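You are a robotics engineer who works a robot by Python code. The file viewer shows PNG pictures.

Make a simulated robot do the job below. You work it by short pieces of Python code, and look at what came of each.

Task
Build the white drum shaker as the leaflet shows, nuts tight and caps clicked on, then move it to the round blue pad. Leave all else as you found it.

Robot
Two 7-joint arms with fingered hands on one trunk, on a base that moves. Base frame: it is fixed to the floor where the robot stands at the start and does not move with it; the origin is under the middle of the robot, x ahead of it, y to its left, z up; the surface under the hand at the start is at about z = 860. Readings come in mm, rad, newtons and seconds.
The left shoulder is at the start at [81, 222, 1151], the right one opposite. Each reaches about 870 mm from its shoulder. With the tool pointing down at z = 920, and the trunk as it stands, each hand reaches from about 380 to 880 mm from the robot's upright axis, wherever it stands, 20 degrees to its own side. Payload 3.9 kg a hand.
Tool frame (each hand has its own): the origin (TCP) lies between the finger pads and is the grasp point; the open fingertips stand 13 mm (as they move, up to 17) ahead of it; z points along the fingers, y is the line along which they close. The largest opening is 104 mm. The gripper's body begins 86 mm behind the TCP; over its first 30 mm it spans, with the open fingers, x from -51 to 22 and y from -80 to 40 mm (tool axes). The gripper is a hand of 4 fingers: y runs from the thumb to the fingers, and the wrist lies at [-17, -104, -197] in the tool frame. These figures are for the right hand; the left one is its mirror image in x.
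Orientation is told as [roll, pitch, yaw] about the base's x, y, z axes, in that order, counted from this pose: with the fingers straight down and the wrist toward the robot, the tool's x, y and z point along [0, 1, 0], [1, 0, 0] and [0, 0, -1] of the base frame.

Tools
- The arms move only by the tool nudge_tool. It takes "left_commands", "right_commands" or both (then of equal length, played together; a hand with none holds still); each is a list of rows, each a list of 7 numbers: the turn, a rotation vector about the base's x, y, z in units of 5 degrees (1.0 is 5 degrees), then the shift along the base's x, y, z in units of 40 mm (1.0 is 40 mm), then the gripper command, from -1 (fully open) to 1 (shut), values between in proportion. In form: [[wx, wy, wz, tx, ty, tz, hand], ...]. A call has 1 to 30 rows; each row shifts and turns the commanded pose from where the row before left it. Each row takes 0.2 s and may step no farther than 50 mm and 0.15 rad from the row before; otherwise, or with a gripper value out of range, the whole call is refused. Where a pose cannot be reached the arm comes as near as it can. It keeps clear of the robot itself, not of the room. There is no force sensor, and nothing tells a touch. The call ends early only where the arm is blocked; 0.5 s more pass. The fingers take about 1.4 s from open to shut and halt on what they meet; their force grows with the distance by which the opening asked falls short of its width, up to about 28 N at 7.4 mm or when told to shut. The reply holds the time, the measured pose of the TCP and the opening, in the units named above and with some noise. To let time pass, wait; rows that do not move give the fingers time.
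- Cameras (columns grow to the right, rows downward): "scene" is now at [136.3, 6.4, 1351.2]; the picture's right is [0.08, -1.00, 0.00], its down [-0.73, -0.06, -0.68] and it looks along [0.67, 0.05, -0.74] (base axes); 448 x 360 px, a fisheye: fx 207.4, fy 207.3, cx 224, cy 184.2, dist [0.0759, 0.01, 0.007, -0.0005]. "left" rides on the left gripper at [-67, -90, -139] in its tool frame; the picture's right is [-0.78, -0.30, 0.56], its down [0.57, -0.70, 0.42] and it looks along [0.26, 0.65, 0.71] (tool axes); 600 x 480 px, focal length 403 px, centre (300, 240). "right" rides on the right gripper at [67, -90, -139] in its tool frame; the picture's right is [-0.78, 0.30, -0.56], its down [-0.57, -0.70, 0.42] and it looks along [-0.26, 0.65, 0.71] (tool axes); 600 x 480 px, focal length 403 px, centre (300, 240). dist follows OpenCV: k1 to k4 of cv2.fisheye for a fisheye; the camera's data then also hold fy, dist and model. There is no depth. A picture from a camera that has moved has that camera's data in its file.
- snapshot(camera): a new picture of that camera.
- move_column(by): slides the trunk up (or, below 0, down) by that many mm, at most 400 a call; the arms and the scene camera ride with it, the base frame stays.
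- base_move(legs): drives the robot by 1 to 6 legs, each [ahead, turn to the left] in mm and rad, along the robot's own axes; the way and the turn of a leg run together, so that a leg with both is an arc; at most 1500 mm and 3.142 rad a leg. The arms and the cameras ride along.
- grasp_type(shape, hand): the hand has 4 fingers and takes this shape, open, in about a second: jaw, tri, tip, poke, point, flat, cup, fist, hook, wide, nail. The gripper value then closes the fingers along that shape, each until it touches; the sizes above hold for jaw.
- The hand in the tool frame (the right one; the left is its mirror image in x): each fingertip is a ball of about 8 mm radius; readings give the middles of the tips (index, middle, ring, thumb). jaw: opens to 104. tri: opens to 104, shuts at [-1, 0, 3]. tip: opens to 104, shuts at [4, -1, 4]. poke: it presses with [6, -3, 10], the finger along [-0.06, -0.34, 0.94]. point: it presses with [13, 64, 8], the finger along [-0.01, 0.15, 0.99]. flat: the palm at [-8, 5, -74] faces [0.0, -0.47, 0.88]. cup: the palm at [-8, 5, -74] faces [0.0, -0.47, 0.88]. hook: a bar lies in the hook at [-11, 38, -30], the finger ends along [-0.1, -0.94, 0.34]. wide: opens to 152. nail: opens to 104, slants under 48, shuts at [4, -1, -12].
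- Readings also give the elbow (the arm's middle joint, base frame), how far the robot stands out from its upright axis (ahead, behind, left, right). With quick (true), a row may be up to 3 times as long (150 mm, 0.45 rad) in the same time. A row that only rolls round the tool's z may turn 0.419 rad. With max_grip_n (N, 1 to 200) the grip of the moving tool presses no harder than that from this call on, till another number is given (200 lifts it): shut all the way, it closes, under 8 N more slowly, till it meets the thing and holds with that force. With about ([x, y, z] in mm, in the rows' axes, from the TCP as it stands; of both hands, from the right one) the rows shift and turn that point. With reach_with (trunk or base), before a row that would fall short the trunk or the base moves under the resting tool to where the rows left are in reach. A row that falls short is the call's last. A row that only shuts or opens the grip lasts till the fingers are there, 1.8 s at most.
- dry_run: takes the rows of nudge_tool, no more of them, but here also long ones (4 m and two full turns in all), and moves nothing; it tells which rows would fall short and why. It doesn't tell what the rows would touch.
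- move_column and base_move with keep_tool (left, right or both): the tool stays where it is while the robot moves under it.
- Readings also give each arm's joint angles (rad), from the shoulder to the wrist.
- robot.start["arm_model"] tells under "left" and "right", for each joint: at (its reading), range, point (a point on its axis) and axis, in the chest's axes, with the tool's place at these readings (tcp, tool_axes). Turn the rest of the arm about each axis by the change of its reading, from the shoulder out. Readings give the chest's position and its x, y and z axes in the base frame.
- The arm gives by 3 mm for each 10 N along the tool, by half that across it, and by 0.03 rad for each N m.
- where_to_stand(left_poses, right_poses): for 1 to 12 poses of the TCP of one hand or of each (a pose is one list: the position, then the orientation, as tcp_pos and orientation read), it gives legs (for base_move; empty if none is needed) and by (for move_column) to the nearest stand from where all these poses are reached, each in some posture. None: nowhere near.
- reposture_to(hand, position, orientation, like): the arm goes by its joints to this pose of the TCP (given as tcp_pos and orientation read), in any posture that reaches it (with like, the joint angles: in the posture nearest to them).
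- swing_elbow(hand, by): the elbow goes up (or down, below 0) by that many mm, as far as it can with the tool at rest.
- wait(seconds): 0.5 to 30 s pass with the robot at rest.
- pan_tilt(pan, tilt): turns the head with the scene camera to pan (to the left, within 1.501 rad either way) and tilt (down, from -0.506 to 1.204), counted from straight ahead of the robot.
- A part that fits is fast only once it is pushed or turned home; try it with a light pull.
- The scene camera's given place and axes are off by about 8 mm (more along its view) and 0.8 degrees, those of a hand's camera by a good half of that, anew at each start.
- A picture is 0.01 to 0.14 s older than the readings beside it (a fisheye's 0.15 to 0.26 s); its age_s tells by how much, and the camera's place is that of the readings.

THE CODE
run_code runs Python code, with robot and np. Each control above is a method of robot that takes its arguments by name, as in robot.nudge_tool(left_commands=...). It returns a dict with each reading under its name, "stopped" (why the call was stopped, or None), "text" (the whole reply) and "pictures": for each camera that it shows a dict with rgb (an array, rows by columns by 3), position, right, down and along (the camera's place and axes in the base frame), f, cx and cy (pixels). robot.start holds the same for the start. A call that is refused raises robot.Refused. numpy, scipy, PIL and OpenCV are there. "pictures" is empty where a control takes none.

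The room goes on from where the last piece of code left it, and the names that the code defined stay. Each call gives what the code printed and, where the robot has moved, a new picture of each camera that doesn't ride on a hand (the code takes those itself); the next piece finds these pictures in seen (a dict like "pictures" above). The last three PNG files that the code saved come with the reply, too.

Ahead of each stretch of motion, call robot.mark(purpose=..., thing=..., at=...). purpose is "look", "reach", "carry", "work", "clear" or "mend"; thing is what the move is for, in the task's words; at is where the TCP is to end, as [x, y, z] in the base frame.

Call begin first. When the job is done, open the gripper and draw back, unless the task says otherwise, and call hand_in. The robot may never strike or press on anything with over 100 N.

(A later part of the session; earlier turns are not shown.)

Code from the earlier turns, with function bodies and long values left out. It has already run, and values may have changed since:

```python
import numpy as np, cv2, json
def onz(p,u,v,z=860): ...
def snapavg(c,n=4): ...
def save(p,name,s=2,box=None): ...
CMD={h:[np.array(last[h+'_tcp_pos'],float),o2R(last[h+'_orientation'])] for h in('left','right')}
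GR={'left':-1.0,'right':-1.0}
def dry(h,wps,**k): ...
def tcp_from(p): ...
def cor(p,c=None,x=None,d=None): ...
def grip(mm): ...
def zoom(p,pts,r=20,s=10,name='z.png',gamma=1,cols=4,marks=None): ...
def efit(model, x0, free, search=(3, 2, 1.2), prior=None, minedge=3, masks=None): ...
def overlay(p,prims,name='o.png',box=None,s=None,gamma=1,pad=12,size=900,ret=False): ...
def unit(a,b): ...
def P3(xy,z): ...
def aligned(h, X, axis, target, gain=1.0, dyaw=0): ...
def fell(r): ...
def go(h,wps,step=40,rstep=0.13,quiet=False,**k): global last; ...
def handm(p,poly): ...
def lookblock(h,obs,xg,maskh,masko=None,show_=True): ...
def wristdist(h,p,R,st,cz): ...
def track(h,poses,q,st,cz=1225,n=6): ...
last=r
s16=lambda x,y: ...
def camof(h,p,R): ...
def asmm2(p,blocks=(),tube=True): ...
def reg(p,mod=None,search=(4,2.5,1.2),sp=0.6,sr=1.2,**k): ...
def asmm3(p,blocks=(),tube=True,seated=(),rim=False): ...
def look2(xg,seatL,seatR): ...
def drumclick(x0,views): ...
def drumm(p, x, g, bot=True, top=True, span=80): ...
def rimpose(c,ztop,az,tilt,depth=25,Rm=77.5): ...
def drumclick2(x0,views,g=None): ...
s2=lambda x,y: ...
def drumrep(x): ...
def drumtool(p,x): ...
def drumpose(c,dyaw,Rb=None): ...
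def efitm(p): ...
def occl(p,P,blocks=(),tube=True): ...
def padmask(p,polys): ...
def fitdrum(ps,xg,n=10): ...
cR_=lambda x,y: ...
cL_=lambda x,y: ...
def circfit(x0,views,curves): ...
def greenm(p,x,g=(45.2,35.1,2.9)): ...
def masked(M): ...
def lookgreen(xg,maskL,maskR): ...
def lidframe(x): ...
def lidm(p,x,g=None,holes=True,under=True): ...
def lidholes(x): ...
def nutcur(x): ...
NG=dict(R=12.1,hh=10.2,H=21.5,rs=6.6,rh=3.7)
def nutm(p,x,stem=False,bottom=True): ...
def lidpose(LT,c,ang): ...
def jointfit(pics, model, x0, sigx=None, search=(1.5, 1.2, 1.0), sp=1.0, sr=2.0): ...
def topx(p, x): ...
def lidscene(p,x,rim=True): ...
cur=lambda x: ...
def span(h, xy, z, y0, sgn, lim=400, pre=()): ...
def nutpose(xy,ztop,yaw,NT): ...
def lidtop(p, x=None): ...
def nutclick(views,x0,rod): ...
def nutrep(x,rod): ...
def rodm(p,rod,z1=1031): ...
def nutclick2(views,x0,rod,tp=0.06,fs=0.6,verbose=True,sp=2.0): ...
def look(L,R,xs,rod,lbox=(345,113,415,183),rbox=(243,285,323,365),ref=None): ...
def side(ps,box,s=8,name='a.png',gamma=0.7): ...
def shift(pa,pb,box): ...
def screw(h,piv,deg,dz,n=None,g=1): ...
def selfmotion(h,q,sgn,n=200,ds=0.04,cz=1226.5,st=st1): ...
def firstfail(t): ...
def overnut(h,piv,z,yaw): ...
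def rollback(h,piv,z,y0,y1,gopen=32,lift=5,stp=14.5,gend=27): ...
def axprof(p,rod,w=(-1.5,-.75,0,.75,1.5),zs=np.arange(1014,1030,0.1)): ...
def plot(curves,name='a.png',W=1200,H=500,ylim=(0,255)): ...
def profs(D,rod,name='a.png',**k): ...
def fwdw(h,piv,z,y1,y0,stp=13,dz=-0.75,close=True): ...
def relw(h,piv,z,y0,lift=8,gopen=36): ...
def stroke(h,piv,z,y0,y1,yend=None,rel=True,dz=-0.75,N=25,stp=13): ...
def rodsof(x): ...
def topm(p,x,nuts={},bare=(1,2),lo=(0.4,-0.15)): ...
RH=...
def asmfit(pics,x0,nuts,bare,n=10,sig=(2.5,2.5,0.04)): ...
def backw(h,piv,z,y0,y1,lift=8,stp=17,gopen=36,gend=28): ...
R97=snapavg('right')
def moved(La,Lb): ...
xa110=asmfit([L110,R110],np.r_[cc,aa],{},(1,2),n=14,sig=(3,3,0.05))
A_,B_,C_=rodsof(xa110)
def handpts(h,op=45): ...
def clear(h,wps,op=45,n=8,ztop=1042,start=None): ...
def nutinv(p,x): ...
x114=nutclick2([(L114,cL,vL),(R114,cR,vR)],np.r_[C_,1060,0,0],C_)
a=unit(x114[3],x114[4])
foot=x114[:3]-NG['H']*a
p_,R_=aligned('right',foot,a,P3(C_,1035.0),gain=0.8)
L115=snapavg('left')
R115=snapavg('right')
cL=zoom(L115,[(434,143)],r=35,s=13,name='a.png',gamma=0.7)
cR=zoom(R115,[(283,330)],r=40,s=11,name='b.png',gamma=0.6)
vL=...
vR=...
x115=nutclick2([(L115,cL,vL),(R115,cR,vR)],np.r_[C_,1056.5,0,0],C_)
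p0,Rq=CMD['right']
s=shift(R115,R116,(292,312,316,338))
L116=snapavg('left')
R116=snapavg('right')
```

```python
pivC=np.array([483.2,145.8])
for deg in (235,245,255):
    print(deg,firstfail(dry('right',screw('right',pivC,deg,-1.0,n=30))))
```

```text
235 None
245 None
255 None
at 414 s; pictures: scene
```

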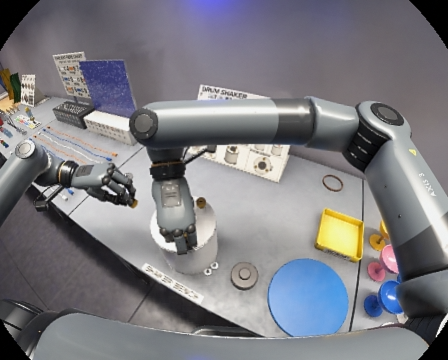

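```python
w=screw('right',pivC,250,-1.2,n=30);p,R=w[-1][:2]
robot.mark(purpose='work',thing='brass thumb nut',at=[float(v) for v in p])
r=go('right',w,rstep=0.149,max_grip_n=13);print(r['right_fingertips'],r['right_joint angles'],r['left_opening'])
r=go('right',[(p,R,grip(36)),(*overnut('right',pivC,1054.5,-50),grip(36))],max_grip_n=13)
L117=snapavg('left');R117=snapavg('right')
def moved2(La,Lb,B=dict(rodB=(352,252,378,280),nutA=(310,203,340,238),neck=(345,180,420,250),edge=(470,150,505,200),pad=(540,95,590,125))):
    o=[]
    for k,b in B.items():
        try:o.append((k,*shift(La,Lb,b)))
        except Exception:o.append((k,'far'))
    print(o)
moved2(L116,L117)
side([L116,L117],(404,113,474,183),10,'a.png');save(R117,'b.png',1.5)
L117['dp']=L115['dp'].copy();profs(dict(L116=L116,L117=L117),C_,'c.png')
```

```text
right pos [ 488.5  149.6 1044.4] ori [-0.026, -0.022, -0.868] open 16.6 err [0.4  2.17 0.1 ] rerr 0.006
[[8.0, 10.1, 2.7], [-12.0, 14.9, 3.5], [-30.9, -4.5, -64.3], [-1.1, -19.3, 3.7]] [2.241, 0.234, -1.585, 2.005, 1.965, -1.649, 3.007] 4.5
right pos [ 483.   148.4 1054.8] ori [-0.007, -0.004, -0.869] open 36.3 err [-1.32  1.14  0.3 ] rerr 0.009
[('rodB', array([ 0.44, -0.45]), 0.935), ('nutA', array([ 0.18, -0.19]), 0.941), ('neck', array([-0.1 , -0.02]), 0.91), ('edge', array([-0.03,  0.79]), 0.965), ('pad', array([-0.15, -0.23]), 0.984)]
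elev 20.062555221588408
at 423 s; pictures: scene, a.png, b.png, c.png
```

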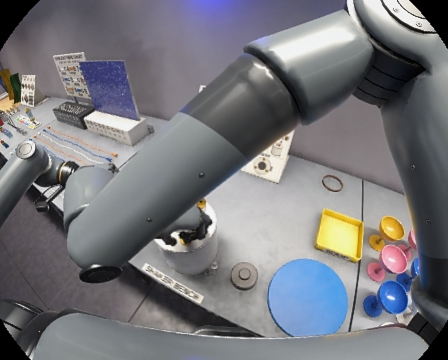

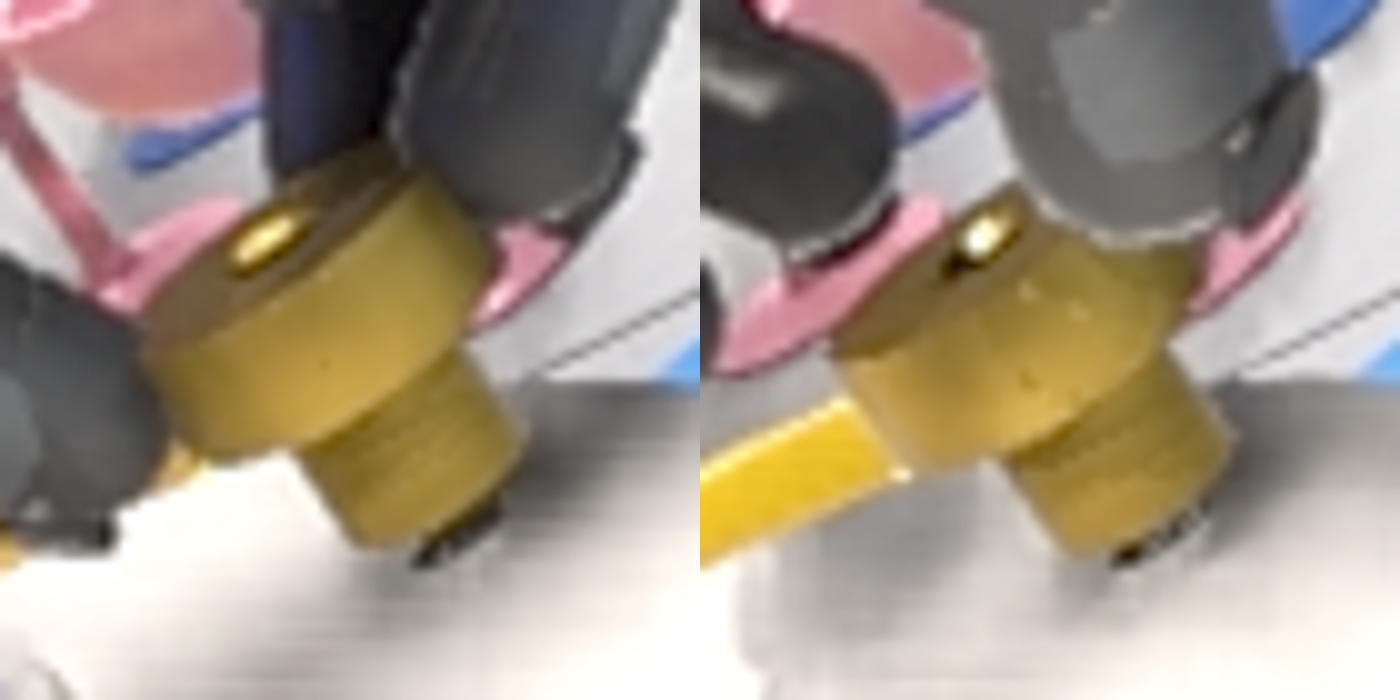

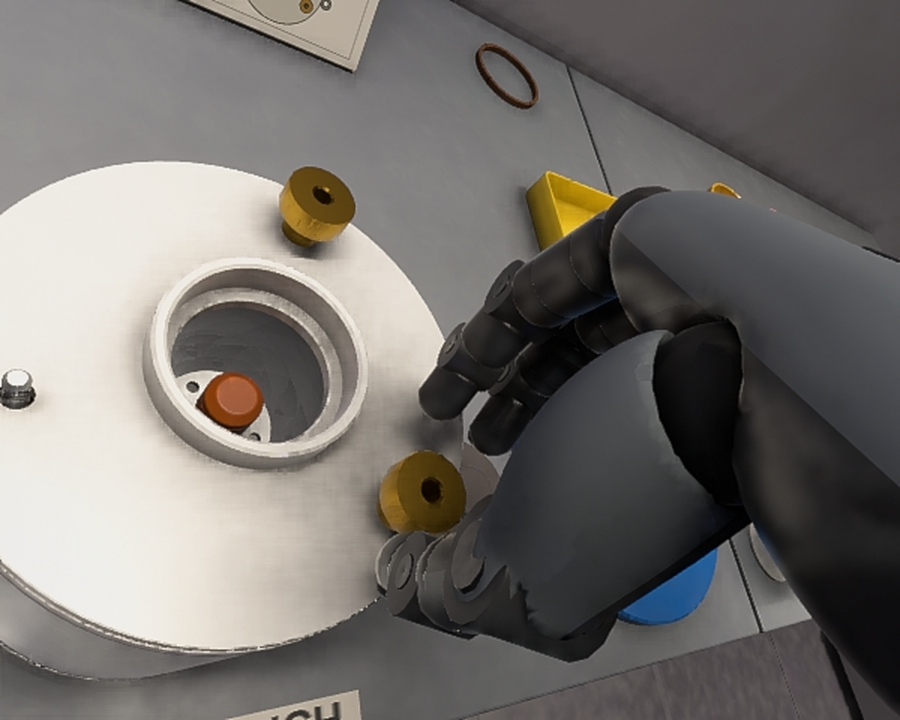

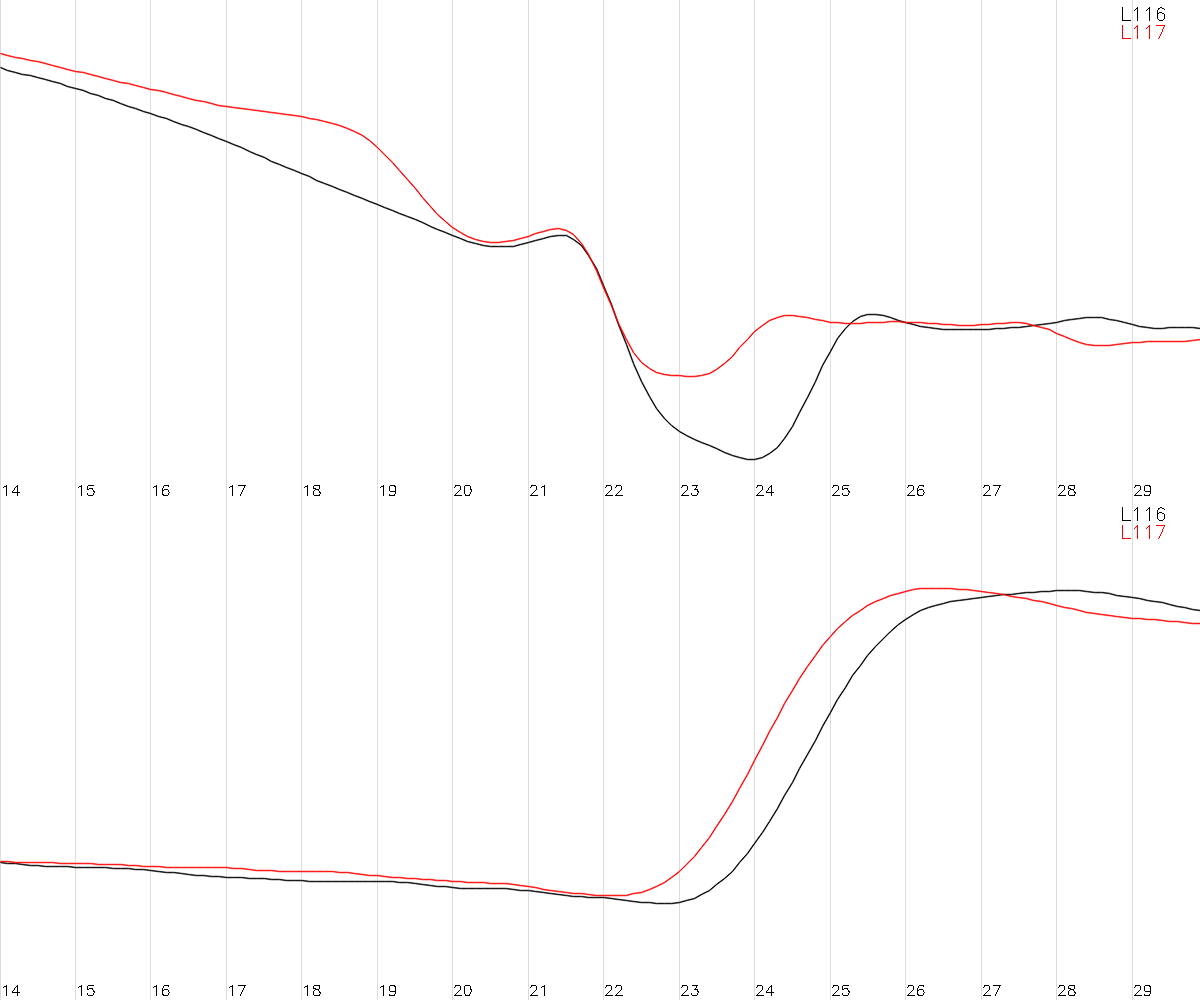

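```python
handm(R117,RH);R117['dp']=np.zeros(6)
LH2=[[(0,120),(180,120),(300,230),(345,320),(340,355),(230,410),(0,440)],[(280,0),(480,0),(470,130),(440,140),(400,155),(330,130),(280,60)]]
handm(L117,LH2)
xx=jointfit([L117,R117],lambda p,x:topm(p,x[:3],{0:x[3],2:x[4]},(1,)),np.r_[xa110,1041.7,1044.4],search=(3,2,1.2));print(xx,np.degrees(xx[2]),rodsof(xx))
R117['dp']=np.zeros(6);xn=efit(lambda x:nutm(R117,x),np.r_[onz(cor(R117),287,326.5,1044.6),0,0],[0,1]);t,Q=tcp_from(R117);print(xn,t,CMD['right'][0],xn[:2]-t[:2]+CMD['right'][0][:2])
for y1 in (205,225,245,265,285):
    w=backw('right',pivC,1045.5,-50,y1,stp=24);nb=len(w);n=30-nb;ys=[y1-(y1+48)*(i+1)/n for i in range(n)]
    f=firstfail(dry('right',w+[overnut('right',pivC,1045,y) for y in ys],rstep=0.6));print(y1,nb,f and (f[0],ys[f[0]-nb-2],f[1]))
```

```text
joint n 808 inl 556 [[-0.0, -0.4, 0.6, -1.5, 1.8, 1.6], [-1.2, 0.8, 0.4, 1.1, -0.5, -0.0]]
[ 538.03  174.87   -0.6  1041.21 1044.81] -34.53143747976547 [array([589.1 , 139.72]), array([542.93, 236.67]), array([482.05, 148.2 ])]
  fit n 84 inl 48 med 0.42
[ 482.12  146.57 1044.6     0.      0.  ] [ 483.15  146.99 1055.47] [ 484.32  147.26 1054.5 ] [483.28 146.84]
205 13 None
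225 14 None
245 15 None
265 16 (25, 86.14285714285714, '(row 25: joint 1, 5 at its end (1 is at the shoulder); short by 1.0 mm')
285 17 (26, 80.07692307692307, '(row 26: joint 1, 5 at its end (1 is at the shoulder); short by 1.0 mm')
at 423 s; pictures: scene
```

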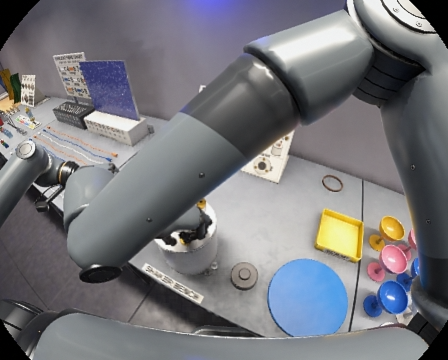

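```python
pivC=np.array([483.3,146.4])
def stroke(h,piv,z,y0,y1,yend=None,dz=-0.65,N=13,n=28,look=None):
    yend=y0 if yend is None else yend
    p,R=CMD[h];pre=[(np.r_[p[:2],z+8],R,grip(36))] if p[2]<z+5 else []
    r=go(h,pre+backw(h,piv,z,y0,y1),rstep=0.41,max_grip_n=N,quiet=True)
    if fell(r):return None
    if look is not None:look.append((snapavg('left'),snapavg('right')))
    w=fwdw(h,piv,z,y1,yend,stp=abs(y1-yend)/n+1e-6,dz=dz)+[(*overnut(h,piv,z+dz,yend),grip(36))]
    f=firstfail(dry(h,w,rstep=0.42))
    if f:print('would fail',f);return None
    return go(h,w,rstep=0.41,max_grip_n=N)
lk=[]
r=stroke('right',pivC,1044.9,-50,240,-48,look=lk)
L118=snapavg('left');R118=snapavg('right');moved2(L117,L118)
side([L117,lk[0][0],L118],(404,113,474,183),7,'a.png');side([R97,lk[0][1],R118],(243,285,323,365),6,'b.png',0.6)
L118['dp']=L115['dp'].copy();L117['dp']=L115['dp'].copy();profs(dict(L116=L116,L117=L117,L118=L118),C_,'c.png');print(last['left_opening'])
```

```text
would fail (29, "(row 29: the arm would meet the robot's body; short by 0.0 mm and 0.17")
[('rodB', array([ 0.86, -1.09]), 0.955), ('nutA', array([ 0.47, -0.74]), 0.968), ('neck', array([ 0.54, -1.26]), 0.809), ('edge', array([0.14, 2.02]), 0.851), ('pad', array([-0.39, -0.19]), 0.986)]
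elev 20.08617079209919
4.4
at 428 s; pictures: scene, a.png, b.png, c.png
```

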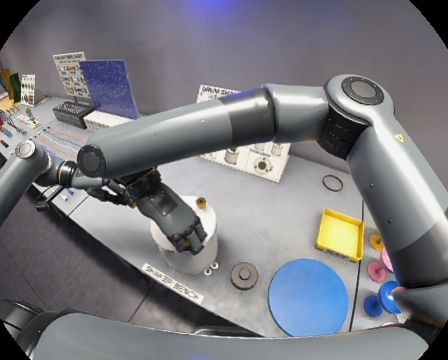

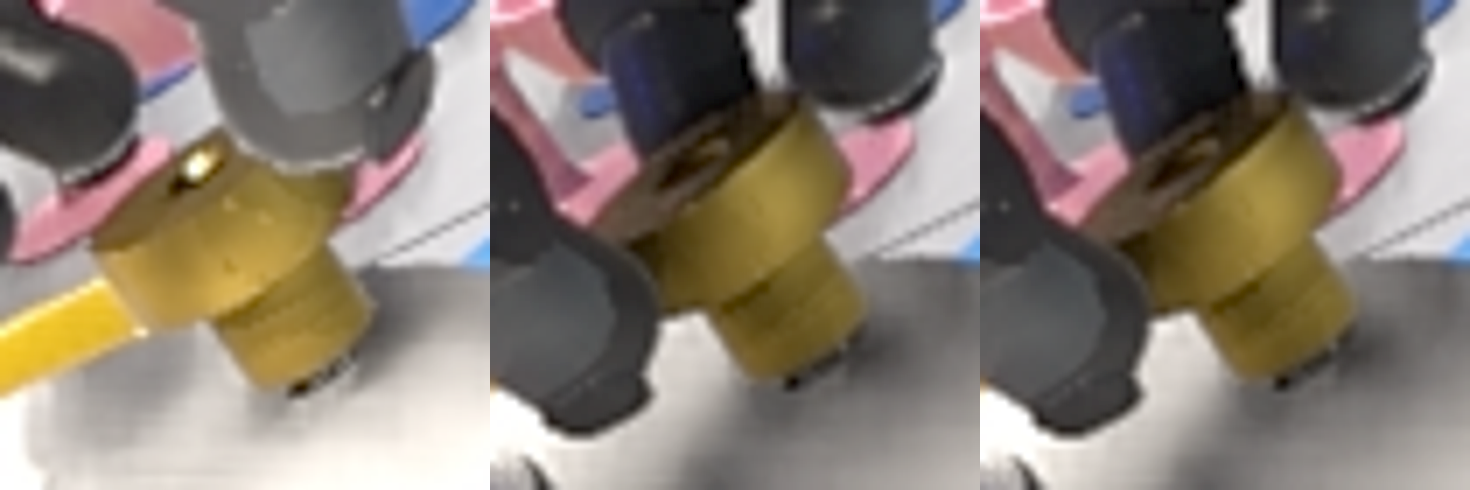

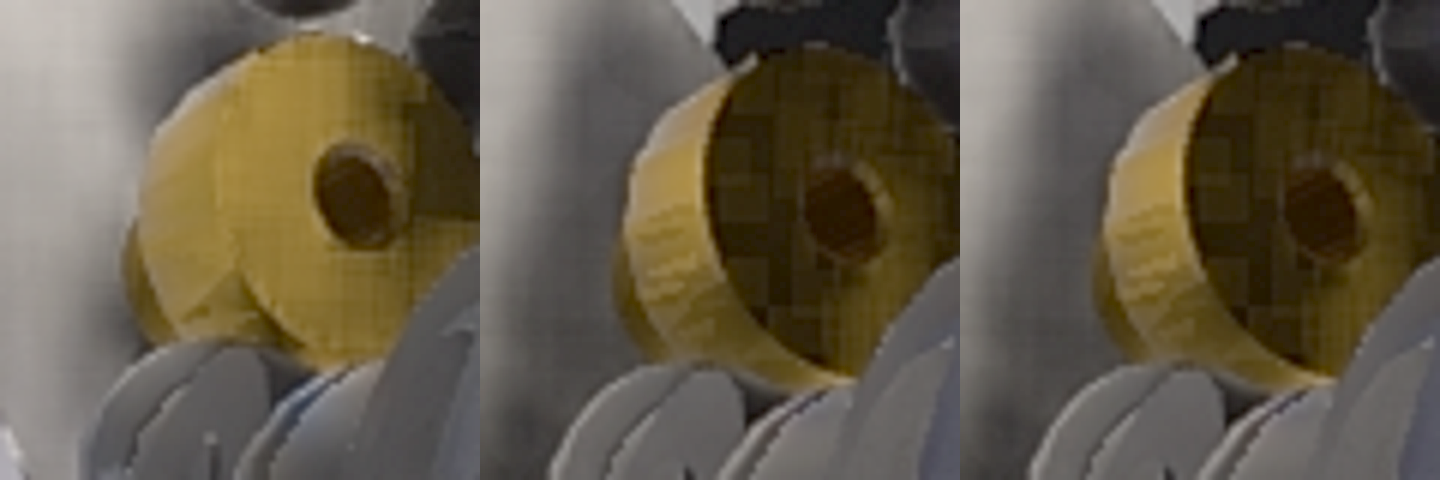

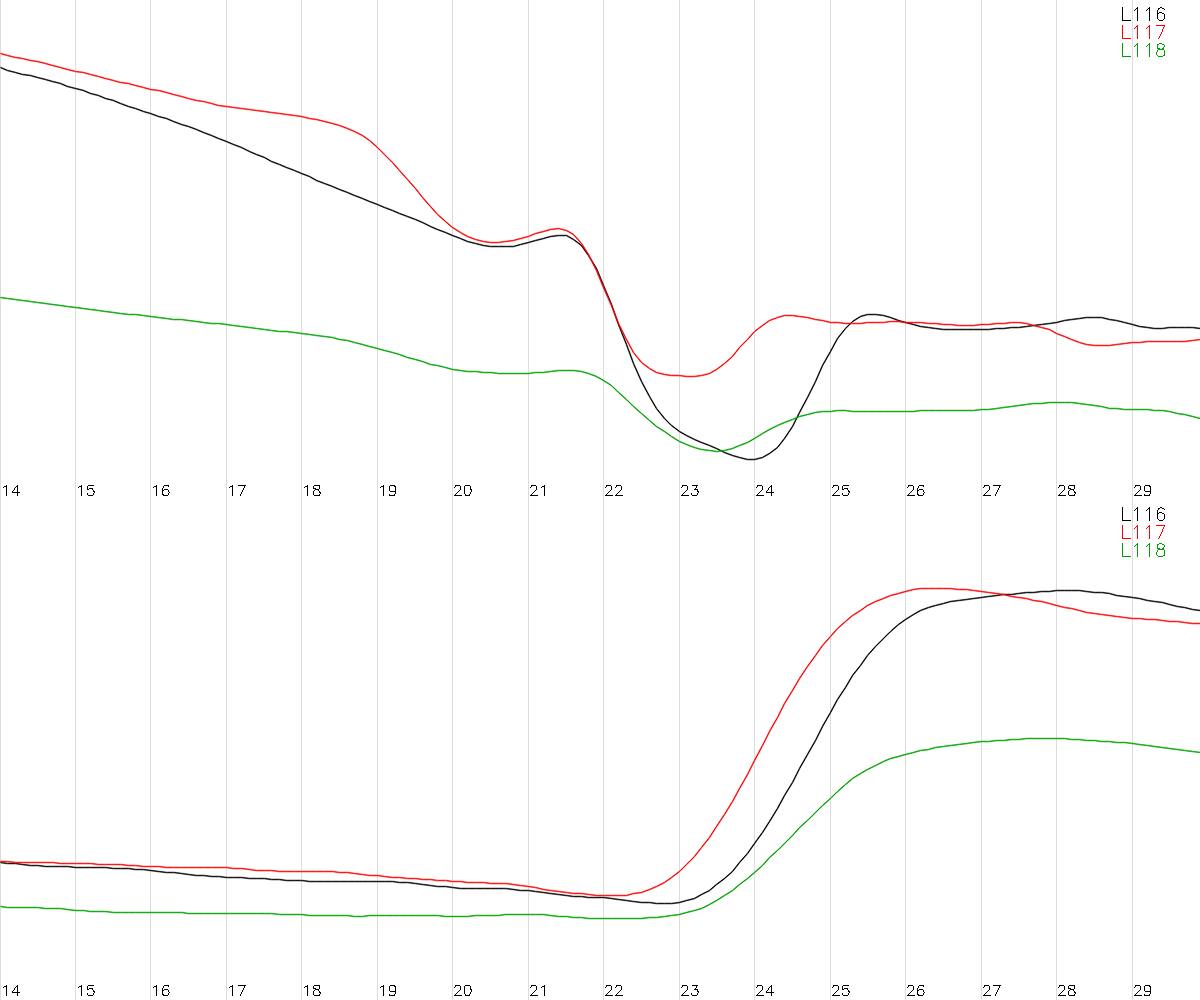

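```python
def fwd(h,piv,z,y1,yend,dz=-0.65,N=13,n=28,rel=True):
    for k in range(4):
        w=fwdw(h,piv,z,y1,yend,stp=abs(y1-yend)/n+1e-6,dz=dz)+([(*overnut(h,piv,z+dz,yend),grip(36))] if rel else [])
        f=firstfail(dry(h,w,rstep=0.42))
        if not f:break
        print('would fail',yend,f);yend+=8
    else:return None
    r=go(h,w,rstep=0.41,max_grip_n=N);return yend
def back(h,piv,z,y0,y1,N=13,**k):
    p,R=CMD[h];pre=[(np.r_[p[:2],z+8],R,grip(36))] if p[2]<z+5 else []
    return go(h,pre+backw(h,piv,z,y0,y1,**k),rstep=0.41,max_grip_n=N,quiet=True)
ye=fwd('right',pivC,1044.9,240,-35);turnC=250+240-ye;print(turnC)
L119=snapavg('left');R119=snapavg('right');moved2(L117,L119)
side([L117,L119],(404,113,474,183),10,'a.png');side([R117,R119],(243,285,323,365),8,'b.png',0.6)
L119['dp']=L115['dp'].copy();profs(dict(L116=L116,L117=L117,L119=L119),C_,'c.png');print(last['left_opening'])
```

```text
right pos [ 482.8  149.1 1045.6] ori [-0.003, -0.001, -0.605] open 37.1 err [-1.2   1.    1.35] rerr 0.007
525
[('rodB', array([ 0.29, -1.24]), 0.976), ('nutA', array([ 0.32, -0.57]), 0.982), ('neck', array([ 0.47, -0.6 ]), 0.971), ('edge', array([ 0.24, -0.8 ]), 0.988), ('pad', array([-0.24, -0.1 ]), 0.982)]
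elev 20.06158494024457
4.5
at 436 s; pictures: scene, a.png, b.png, c.png
```

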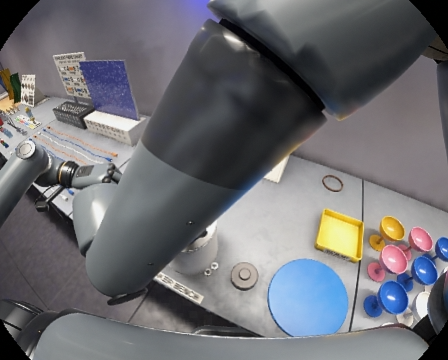

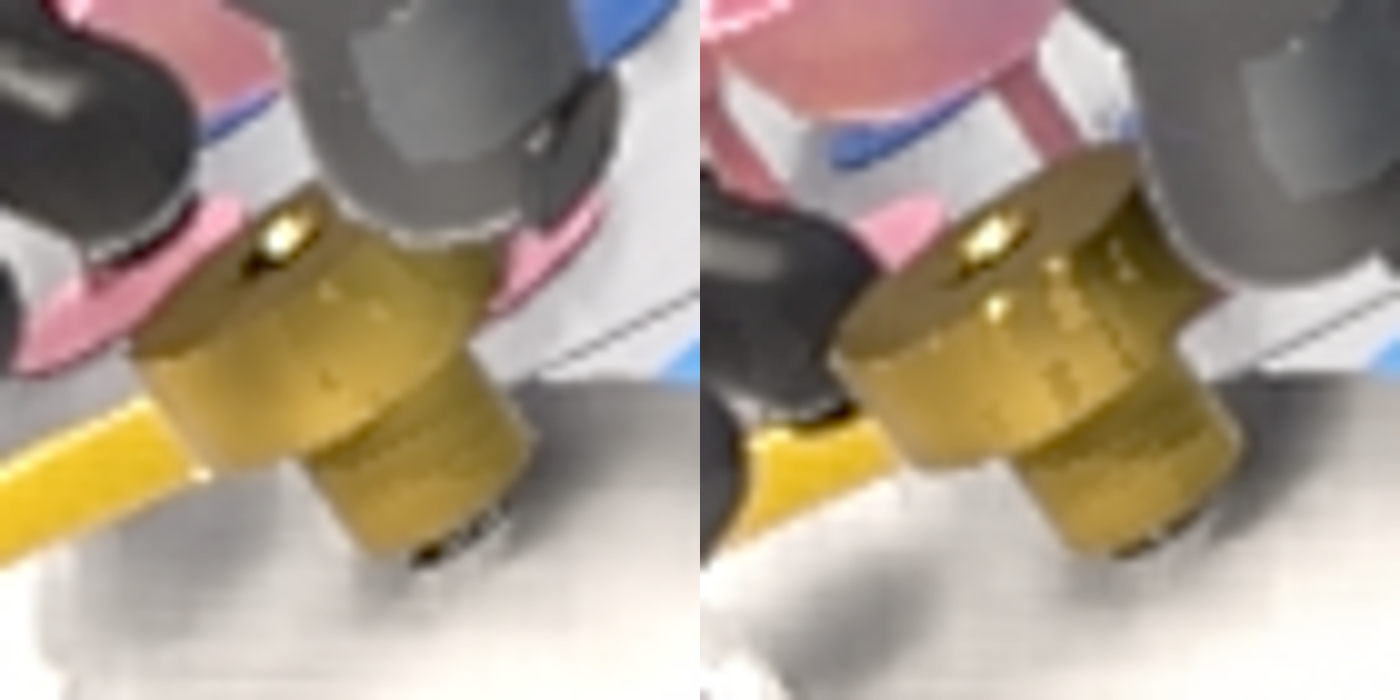

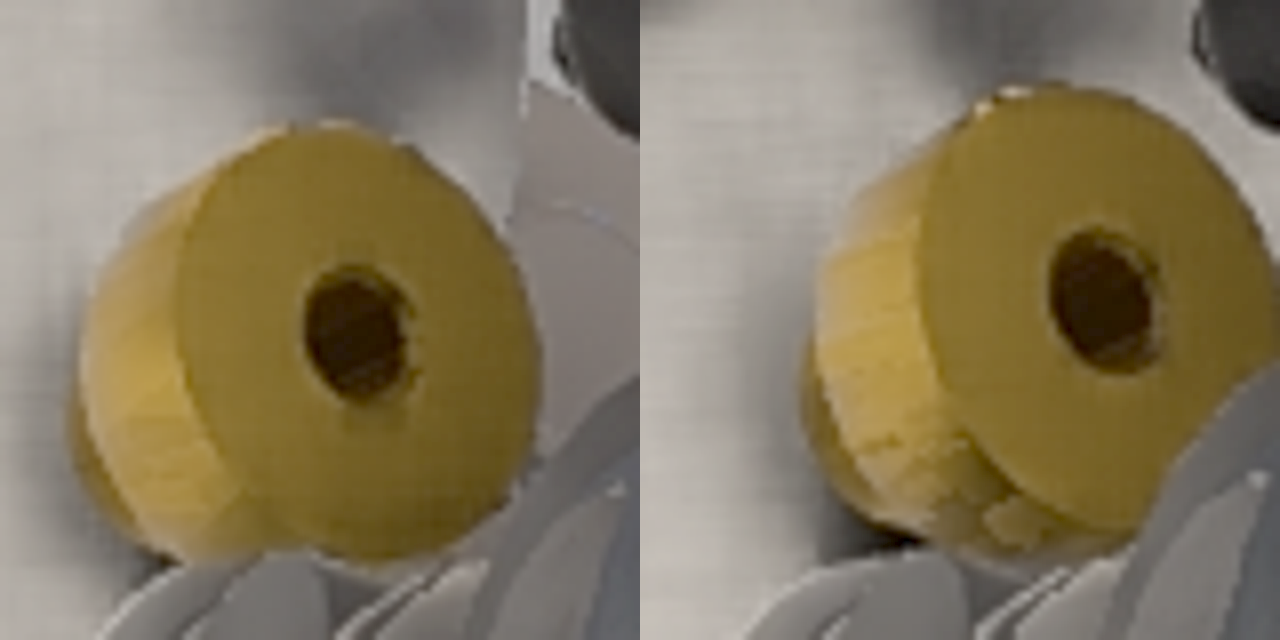

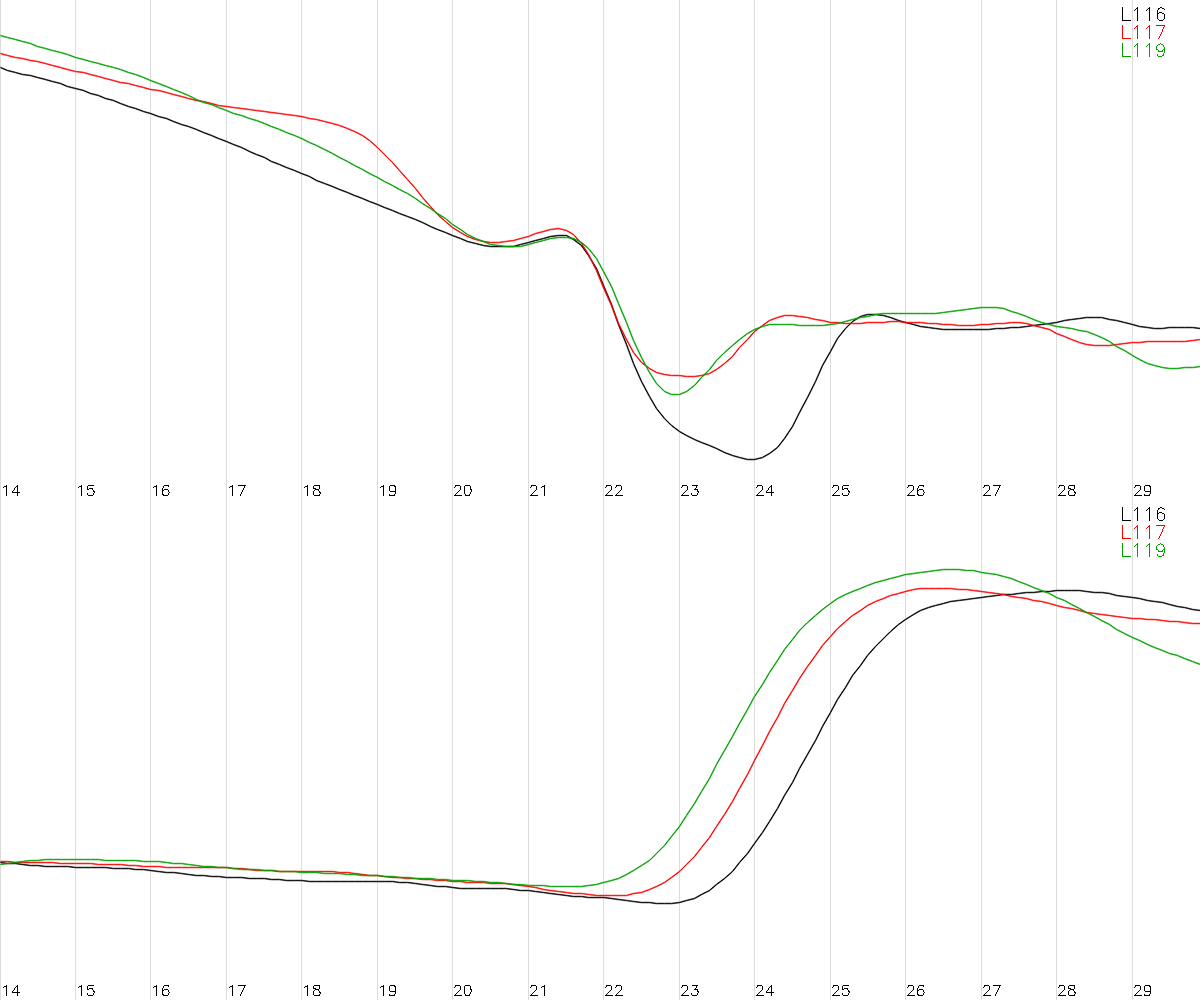

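```python
print(last['right_joint angles'],last['right_elbow'])
def ranges(h,piv,z,y0,y1s,yend):
    for y1 in y1s:
        w=backw(h,piv,z,y0,y1,stp=26);nb=len(w);n=30-nb;ys=[y1-(y1-yend)*(i+1)/n for i in range(n)]
        f=firstfail(dry(h,w+[overnut(h,piv,z,y) for y in ys],rstep=0.6));print(y1,nb,f and (f[0],round(ys[f[0]-nb-2]),f[1]))
ranges('right',pivC,1044,ye,(205,220,235),-48)
r=back('right',pivC,1043.9,ye,228);Lm=snapavg('left');Rm=snapavg('right');print(shift(R118,Rm,(290,306,314,330)),last['right_elbow'])
ye=fwd('right',pivC,1043.9,228,-45);turnC+=228-ye;print(turnC,last['right_elbow'])
L120=snapavg('left');R120=snapavg('right');moved2(L119,L120)
side([L119,L120],(404,113,474,183),10,'a.png');side([R119,R120],(243,285,323,365),8,'b.png',0.6)
L120['dp']=L115['dp'].copy();profs(dict(L117=L117,L119=L119,L120=L120),C_,'c.png');print(last['left_opening'])
```

```text
[2.623, 0.237, -1.749, 2.135, 2.051, -1.236, 2.765] [400.3, -60.2, 1485.0]
205 12 (30, -34, "(row 30: the arm would meet the robot's body; short by 0.0 mm and 0.17")
220 13 (30, -32, "(row 30: the arm would meet the robot's body; short by 0.0 mm and 0.19")
235 13 None
(array([10.36, -0.07]), 0.62) [507.8, -74.3, 1387.6]
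!!! SHORT
time_s: 447.2
left_tcp_pos: [544.4, 314.1, 1059.4]
left_orientation: [0.001, -0.557, -1.317]
left_opening: 4.5
left_shape: tri
left_fingertips: [[-7.5, 8.0, 4.8], [10.9, 8.7, 3.8], [29.9, -5.2, -64.2], [-0.2, -11.4, 2.6]]
left_joint angles: [-0.321, 1.314, 0.414, 2.075, 2.503, -1.225, -1.204]
left_elbow: [160.3, 520.8, 1163.8]
right_tcp_pos: [482.5, 149.4, 1044.5]
right_orientation: [-0.007, -0.001, -0.635]
right_opening: 17.7
right_shape: tri
right_fingertips: [[8.3, 13.3, 4.4], [-10.6, 16.3, 3.2], [-29.5, -3.5, -65.0], [-1.1, -17.9, 1.6]]
right_joint angles: [2.615, 0.232, -1.745, 2.119, 2.066, -1.255, 2.777]
right_elbow: [403.6, -58.0, 1481.7]
right hand out of reach, approached as far as the arm can: row 29 (row 29: the arm would meet the robot's body; short by 0.0 mm and 0.157 rad)
right joints allow a turn about the tool's z of: [0.0, -4.887]
trunk travel left (down, up): [-679.0, 261.0]
robot x, y, heading: [169.2, 14.1, 0.099]
stands out: [449.0, 235.0, 575.0, 287.0]
chest position: [167.5, 12.7, 1226.8]
chest axes: [[0.9952, 0.0979, 0.0], [-0.0979, 0.9952, -0.0013], [-0.0001, 0.0013, 1.0]]
head pan, tilt: [0.077, 0.829]
798 [403.6, -58.0, 1481.7]
[('rodB', array([-0.38, -0.62]), 0.961), ('nutA', array([-0.21, -0.36]), 0.988), ('neck', array([-0.82,  0.02]), 0.985), ('edge', array([-0.93, -0.37]), 0.964), ('pad', array([-0.21, -0.14]), 0.996)]
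elev 19.853890584988406
4.5
at 447 s; pictures: scene, a.png, b.png, c.png
```

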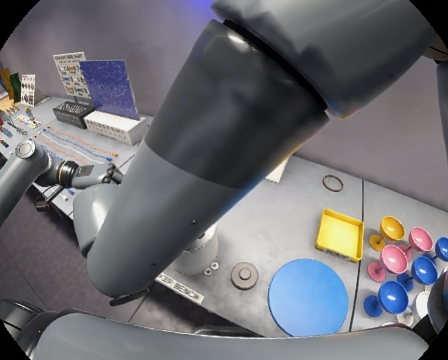

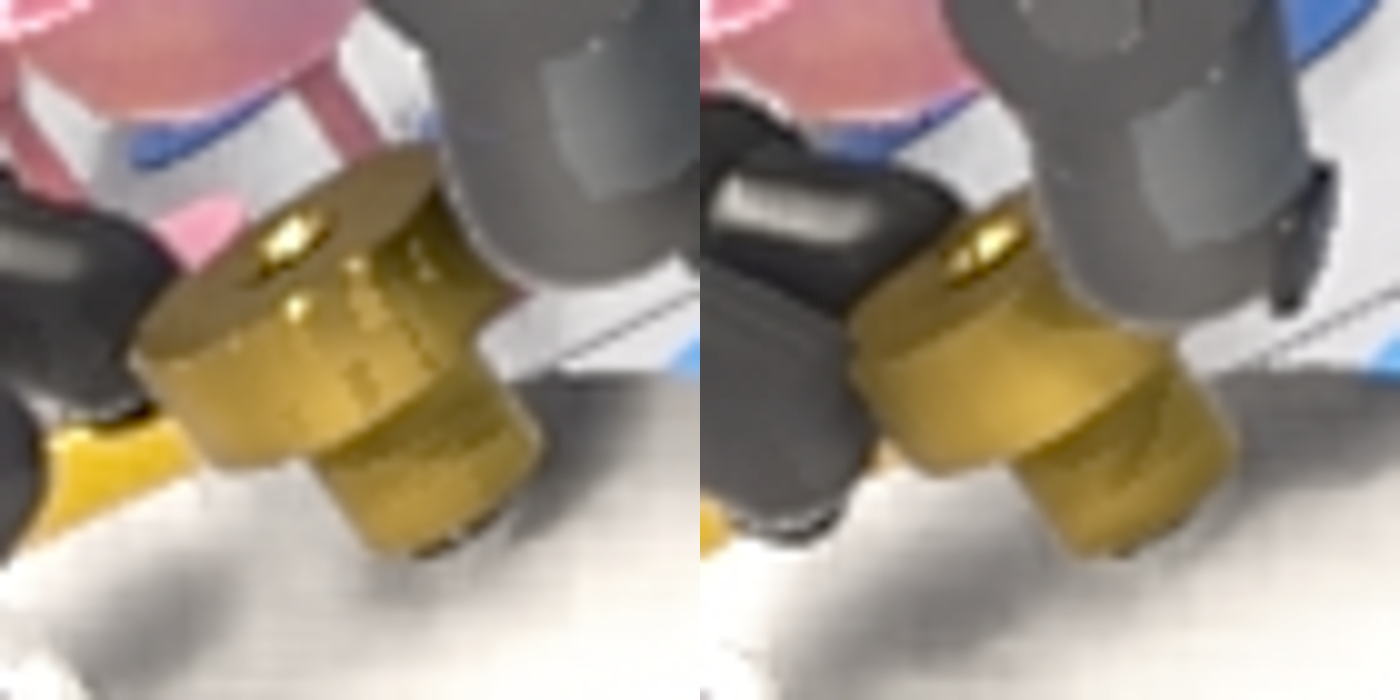

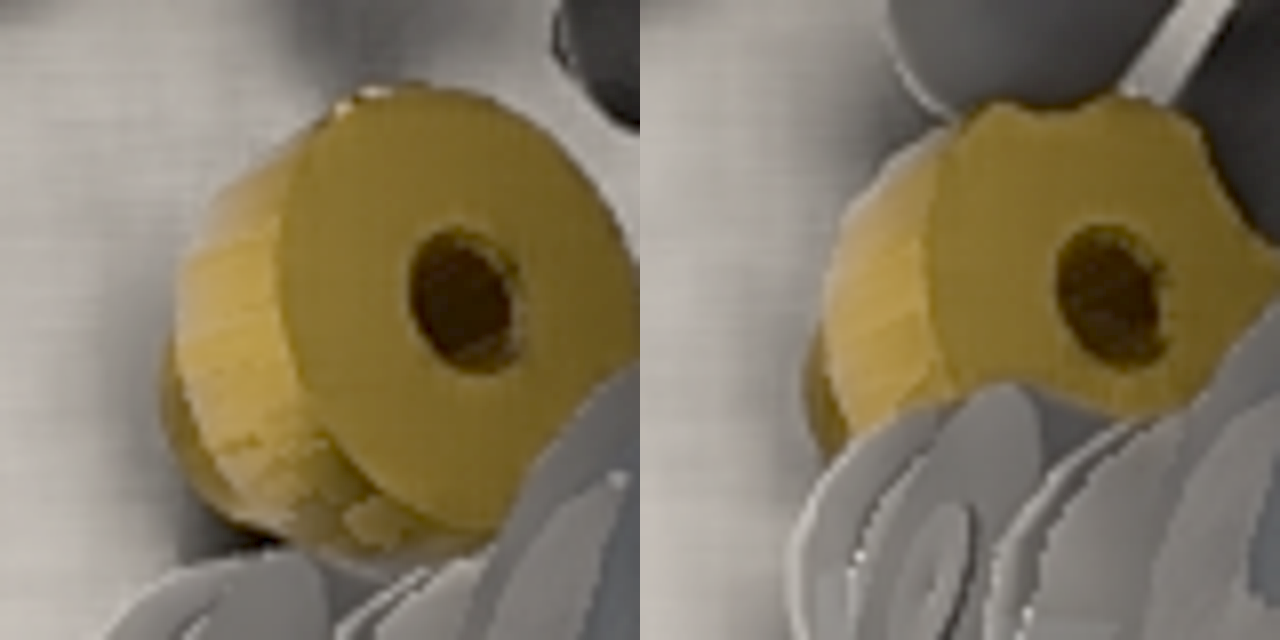

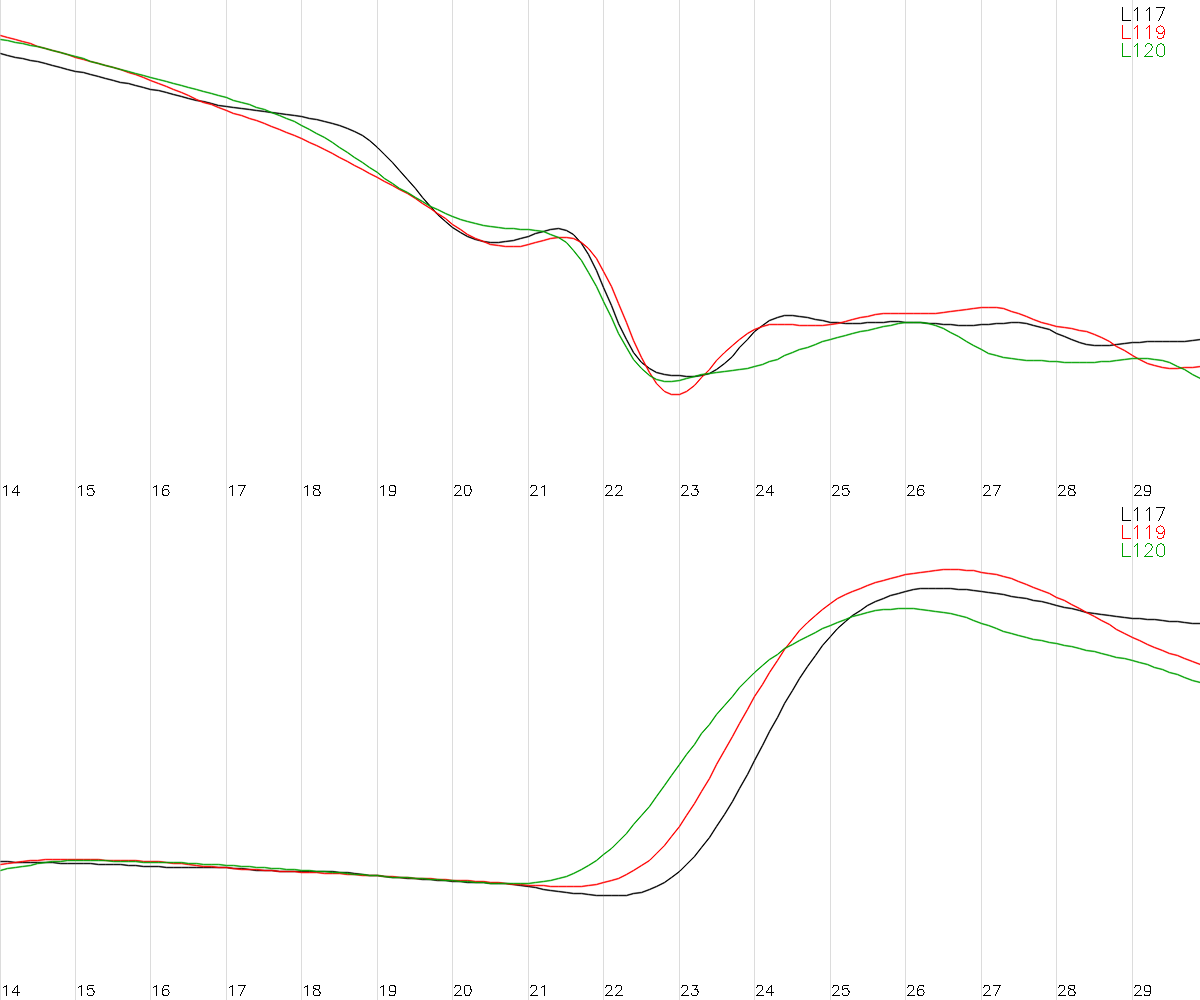

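```python
CMD['right']=list(overnut('right',pivC,1043.3,-36.5));GR['right']=1;turnC=789
p,R=CMD['right']
r=go('right',[(p,R,grip(36)),(p+[0,0,8],R,grip(36))]+backw('right',pivC,1043.0,-36.5,240),rstep=0.41,max_grip_n=13)
Lm=snapavg('left');Rm=snapavg('right');print(shift(R118,Rm,(290,306,314,330)),shift(L118,Lm,(420,128,452,165)),last['right_elbow'])
side([L118,Lm],(404,113,474,183),10,'a.png');side([R118,Rm],(243,285,323,365),8,'b.png',0.6)
```

```text
right pos [ 484.9  146.8 1044.2] ori [-0.009, 0.001, -2.086] open 31.1 err [-0.16  0.95  1.2 ] rerr 0.012
(array([-1.29, -1.08]), 0.696) (array([-0.02,  1.51]), 0.955) [496.7, -63.6, 1392.7]
at 453 s; pictures: scene, a.png, b.png
```

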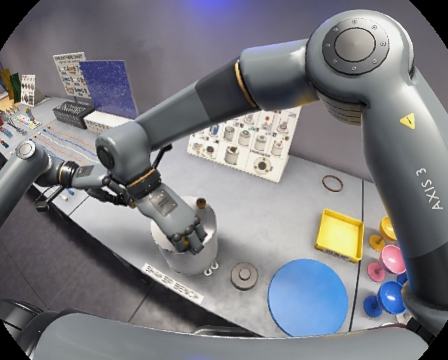

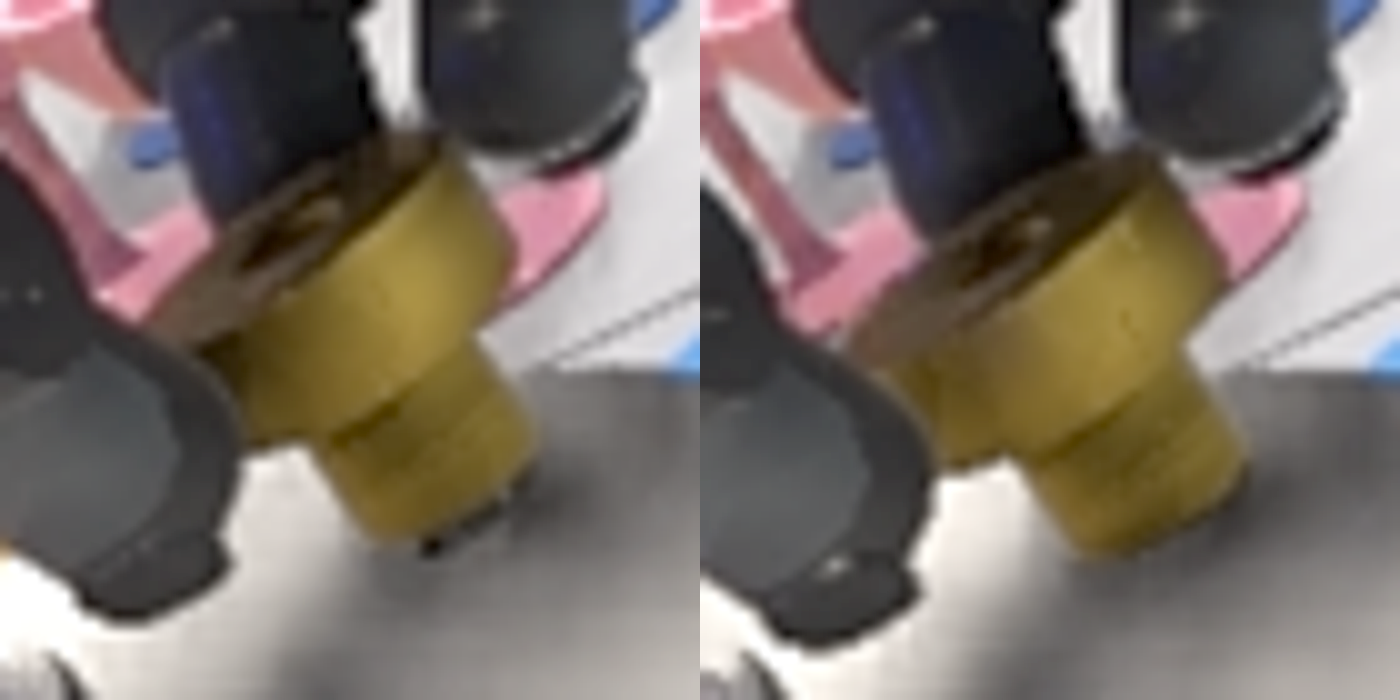

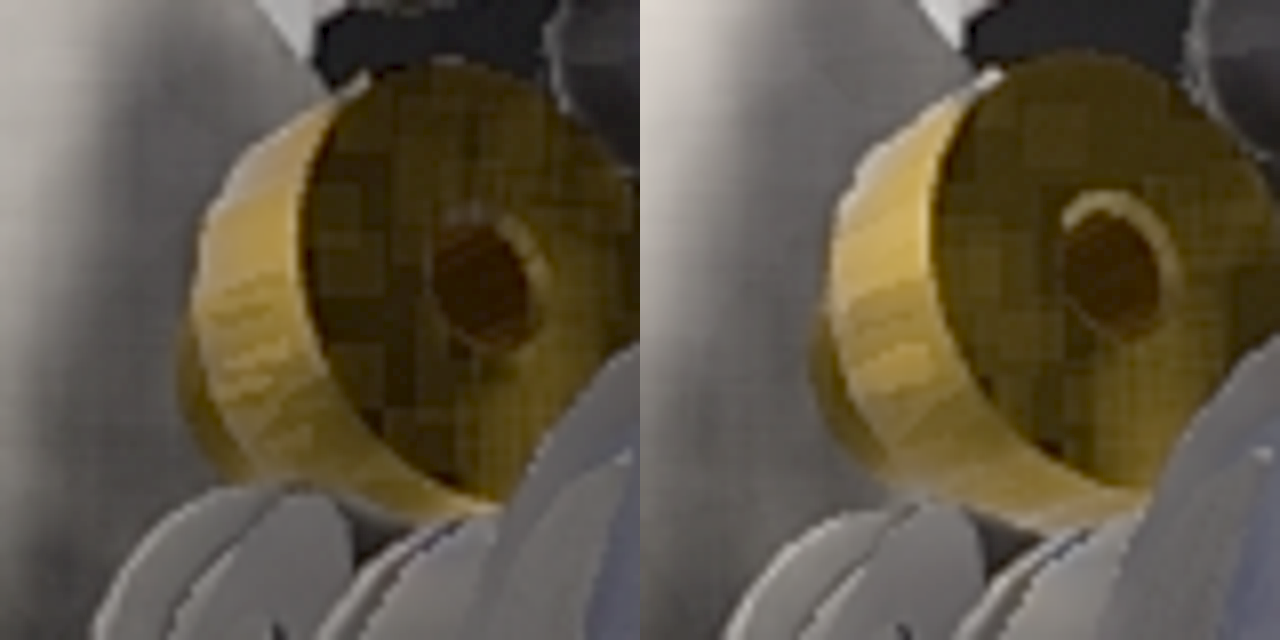

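```python
ye=fwd('right',pivC,1043.0,240,-30);turnC+=240-ye
L121=snapavg('left');moved2(L119,L121);print(turnC,shift(L119,L121,(420,140,452,166)))
ok=not fell(last) and np.abs(shift(L119,L121,(310,203,340,238))[0]).max()<2.5
if ok:
    r=back('right',pivC,1042.3,ye,240);Ln=snapavg('left');print(shift(Lm,Ln,(420,128,452,165)))
    ye=fwd('right',pivC,1042.3,240,-30);turnC+=240-ye
L122=snapavg('left');R122=snapavg('right');moved2(L121,L122);print(turnC,shift(L121,L122,(420,140,452,166)),last['left_opening'])
side([L119,L121,L122],(404,113,474,183),7,'a.png');side([R119,R122],(243,285,323,365),8,'b.png',0.6)
```

```text
right pos [ 482.3  149.2 1045.5] ori [-0.002, -0.002, -0.515] open 37.0 err [-1.55  1.04  3.15] rerr 0.009
[('rodB', array([-0.21,  0.35]), 0.976), ('nutA', array([0.  , 0.09]), 0.997), ('neck', array([0.22, 0.23]), 0.989), ('edge', array([0.23, 0.12]), 0.987), ('pad', array([ 0.04, -0.03]), 0.997)]
1059 (array([0.99, 1.42]), 0.923)
(array([0.24, 0.75]), 0.955)
right pos [ 483.9  148.8 1043.7] ori [-0.005, -0.001, -0.519] open 35.9 err [0.05 0.64 2.05] rerr 0.007
[('rodB', array([0.04, 0.07]), 0.991), ('nutA', array([0.12, 0.09]), 0.996), ('neck', array([0.16, 0.12]), 0.995), ('edge', array([0.09, 0.17]), 0.992), ('pad', array([-0.08,  0.02]), 0.998)]
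1329 (array([0.8 , 0.88]), 0.962) 2.8
at 473 s; pictures: scene, a.png, b.png
```

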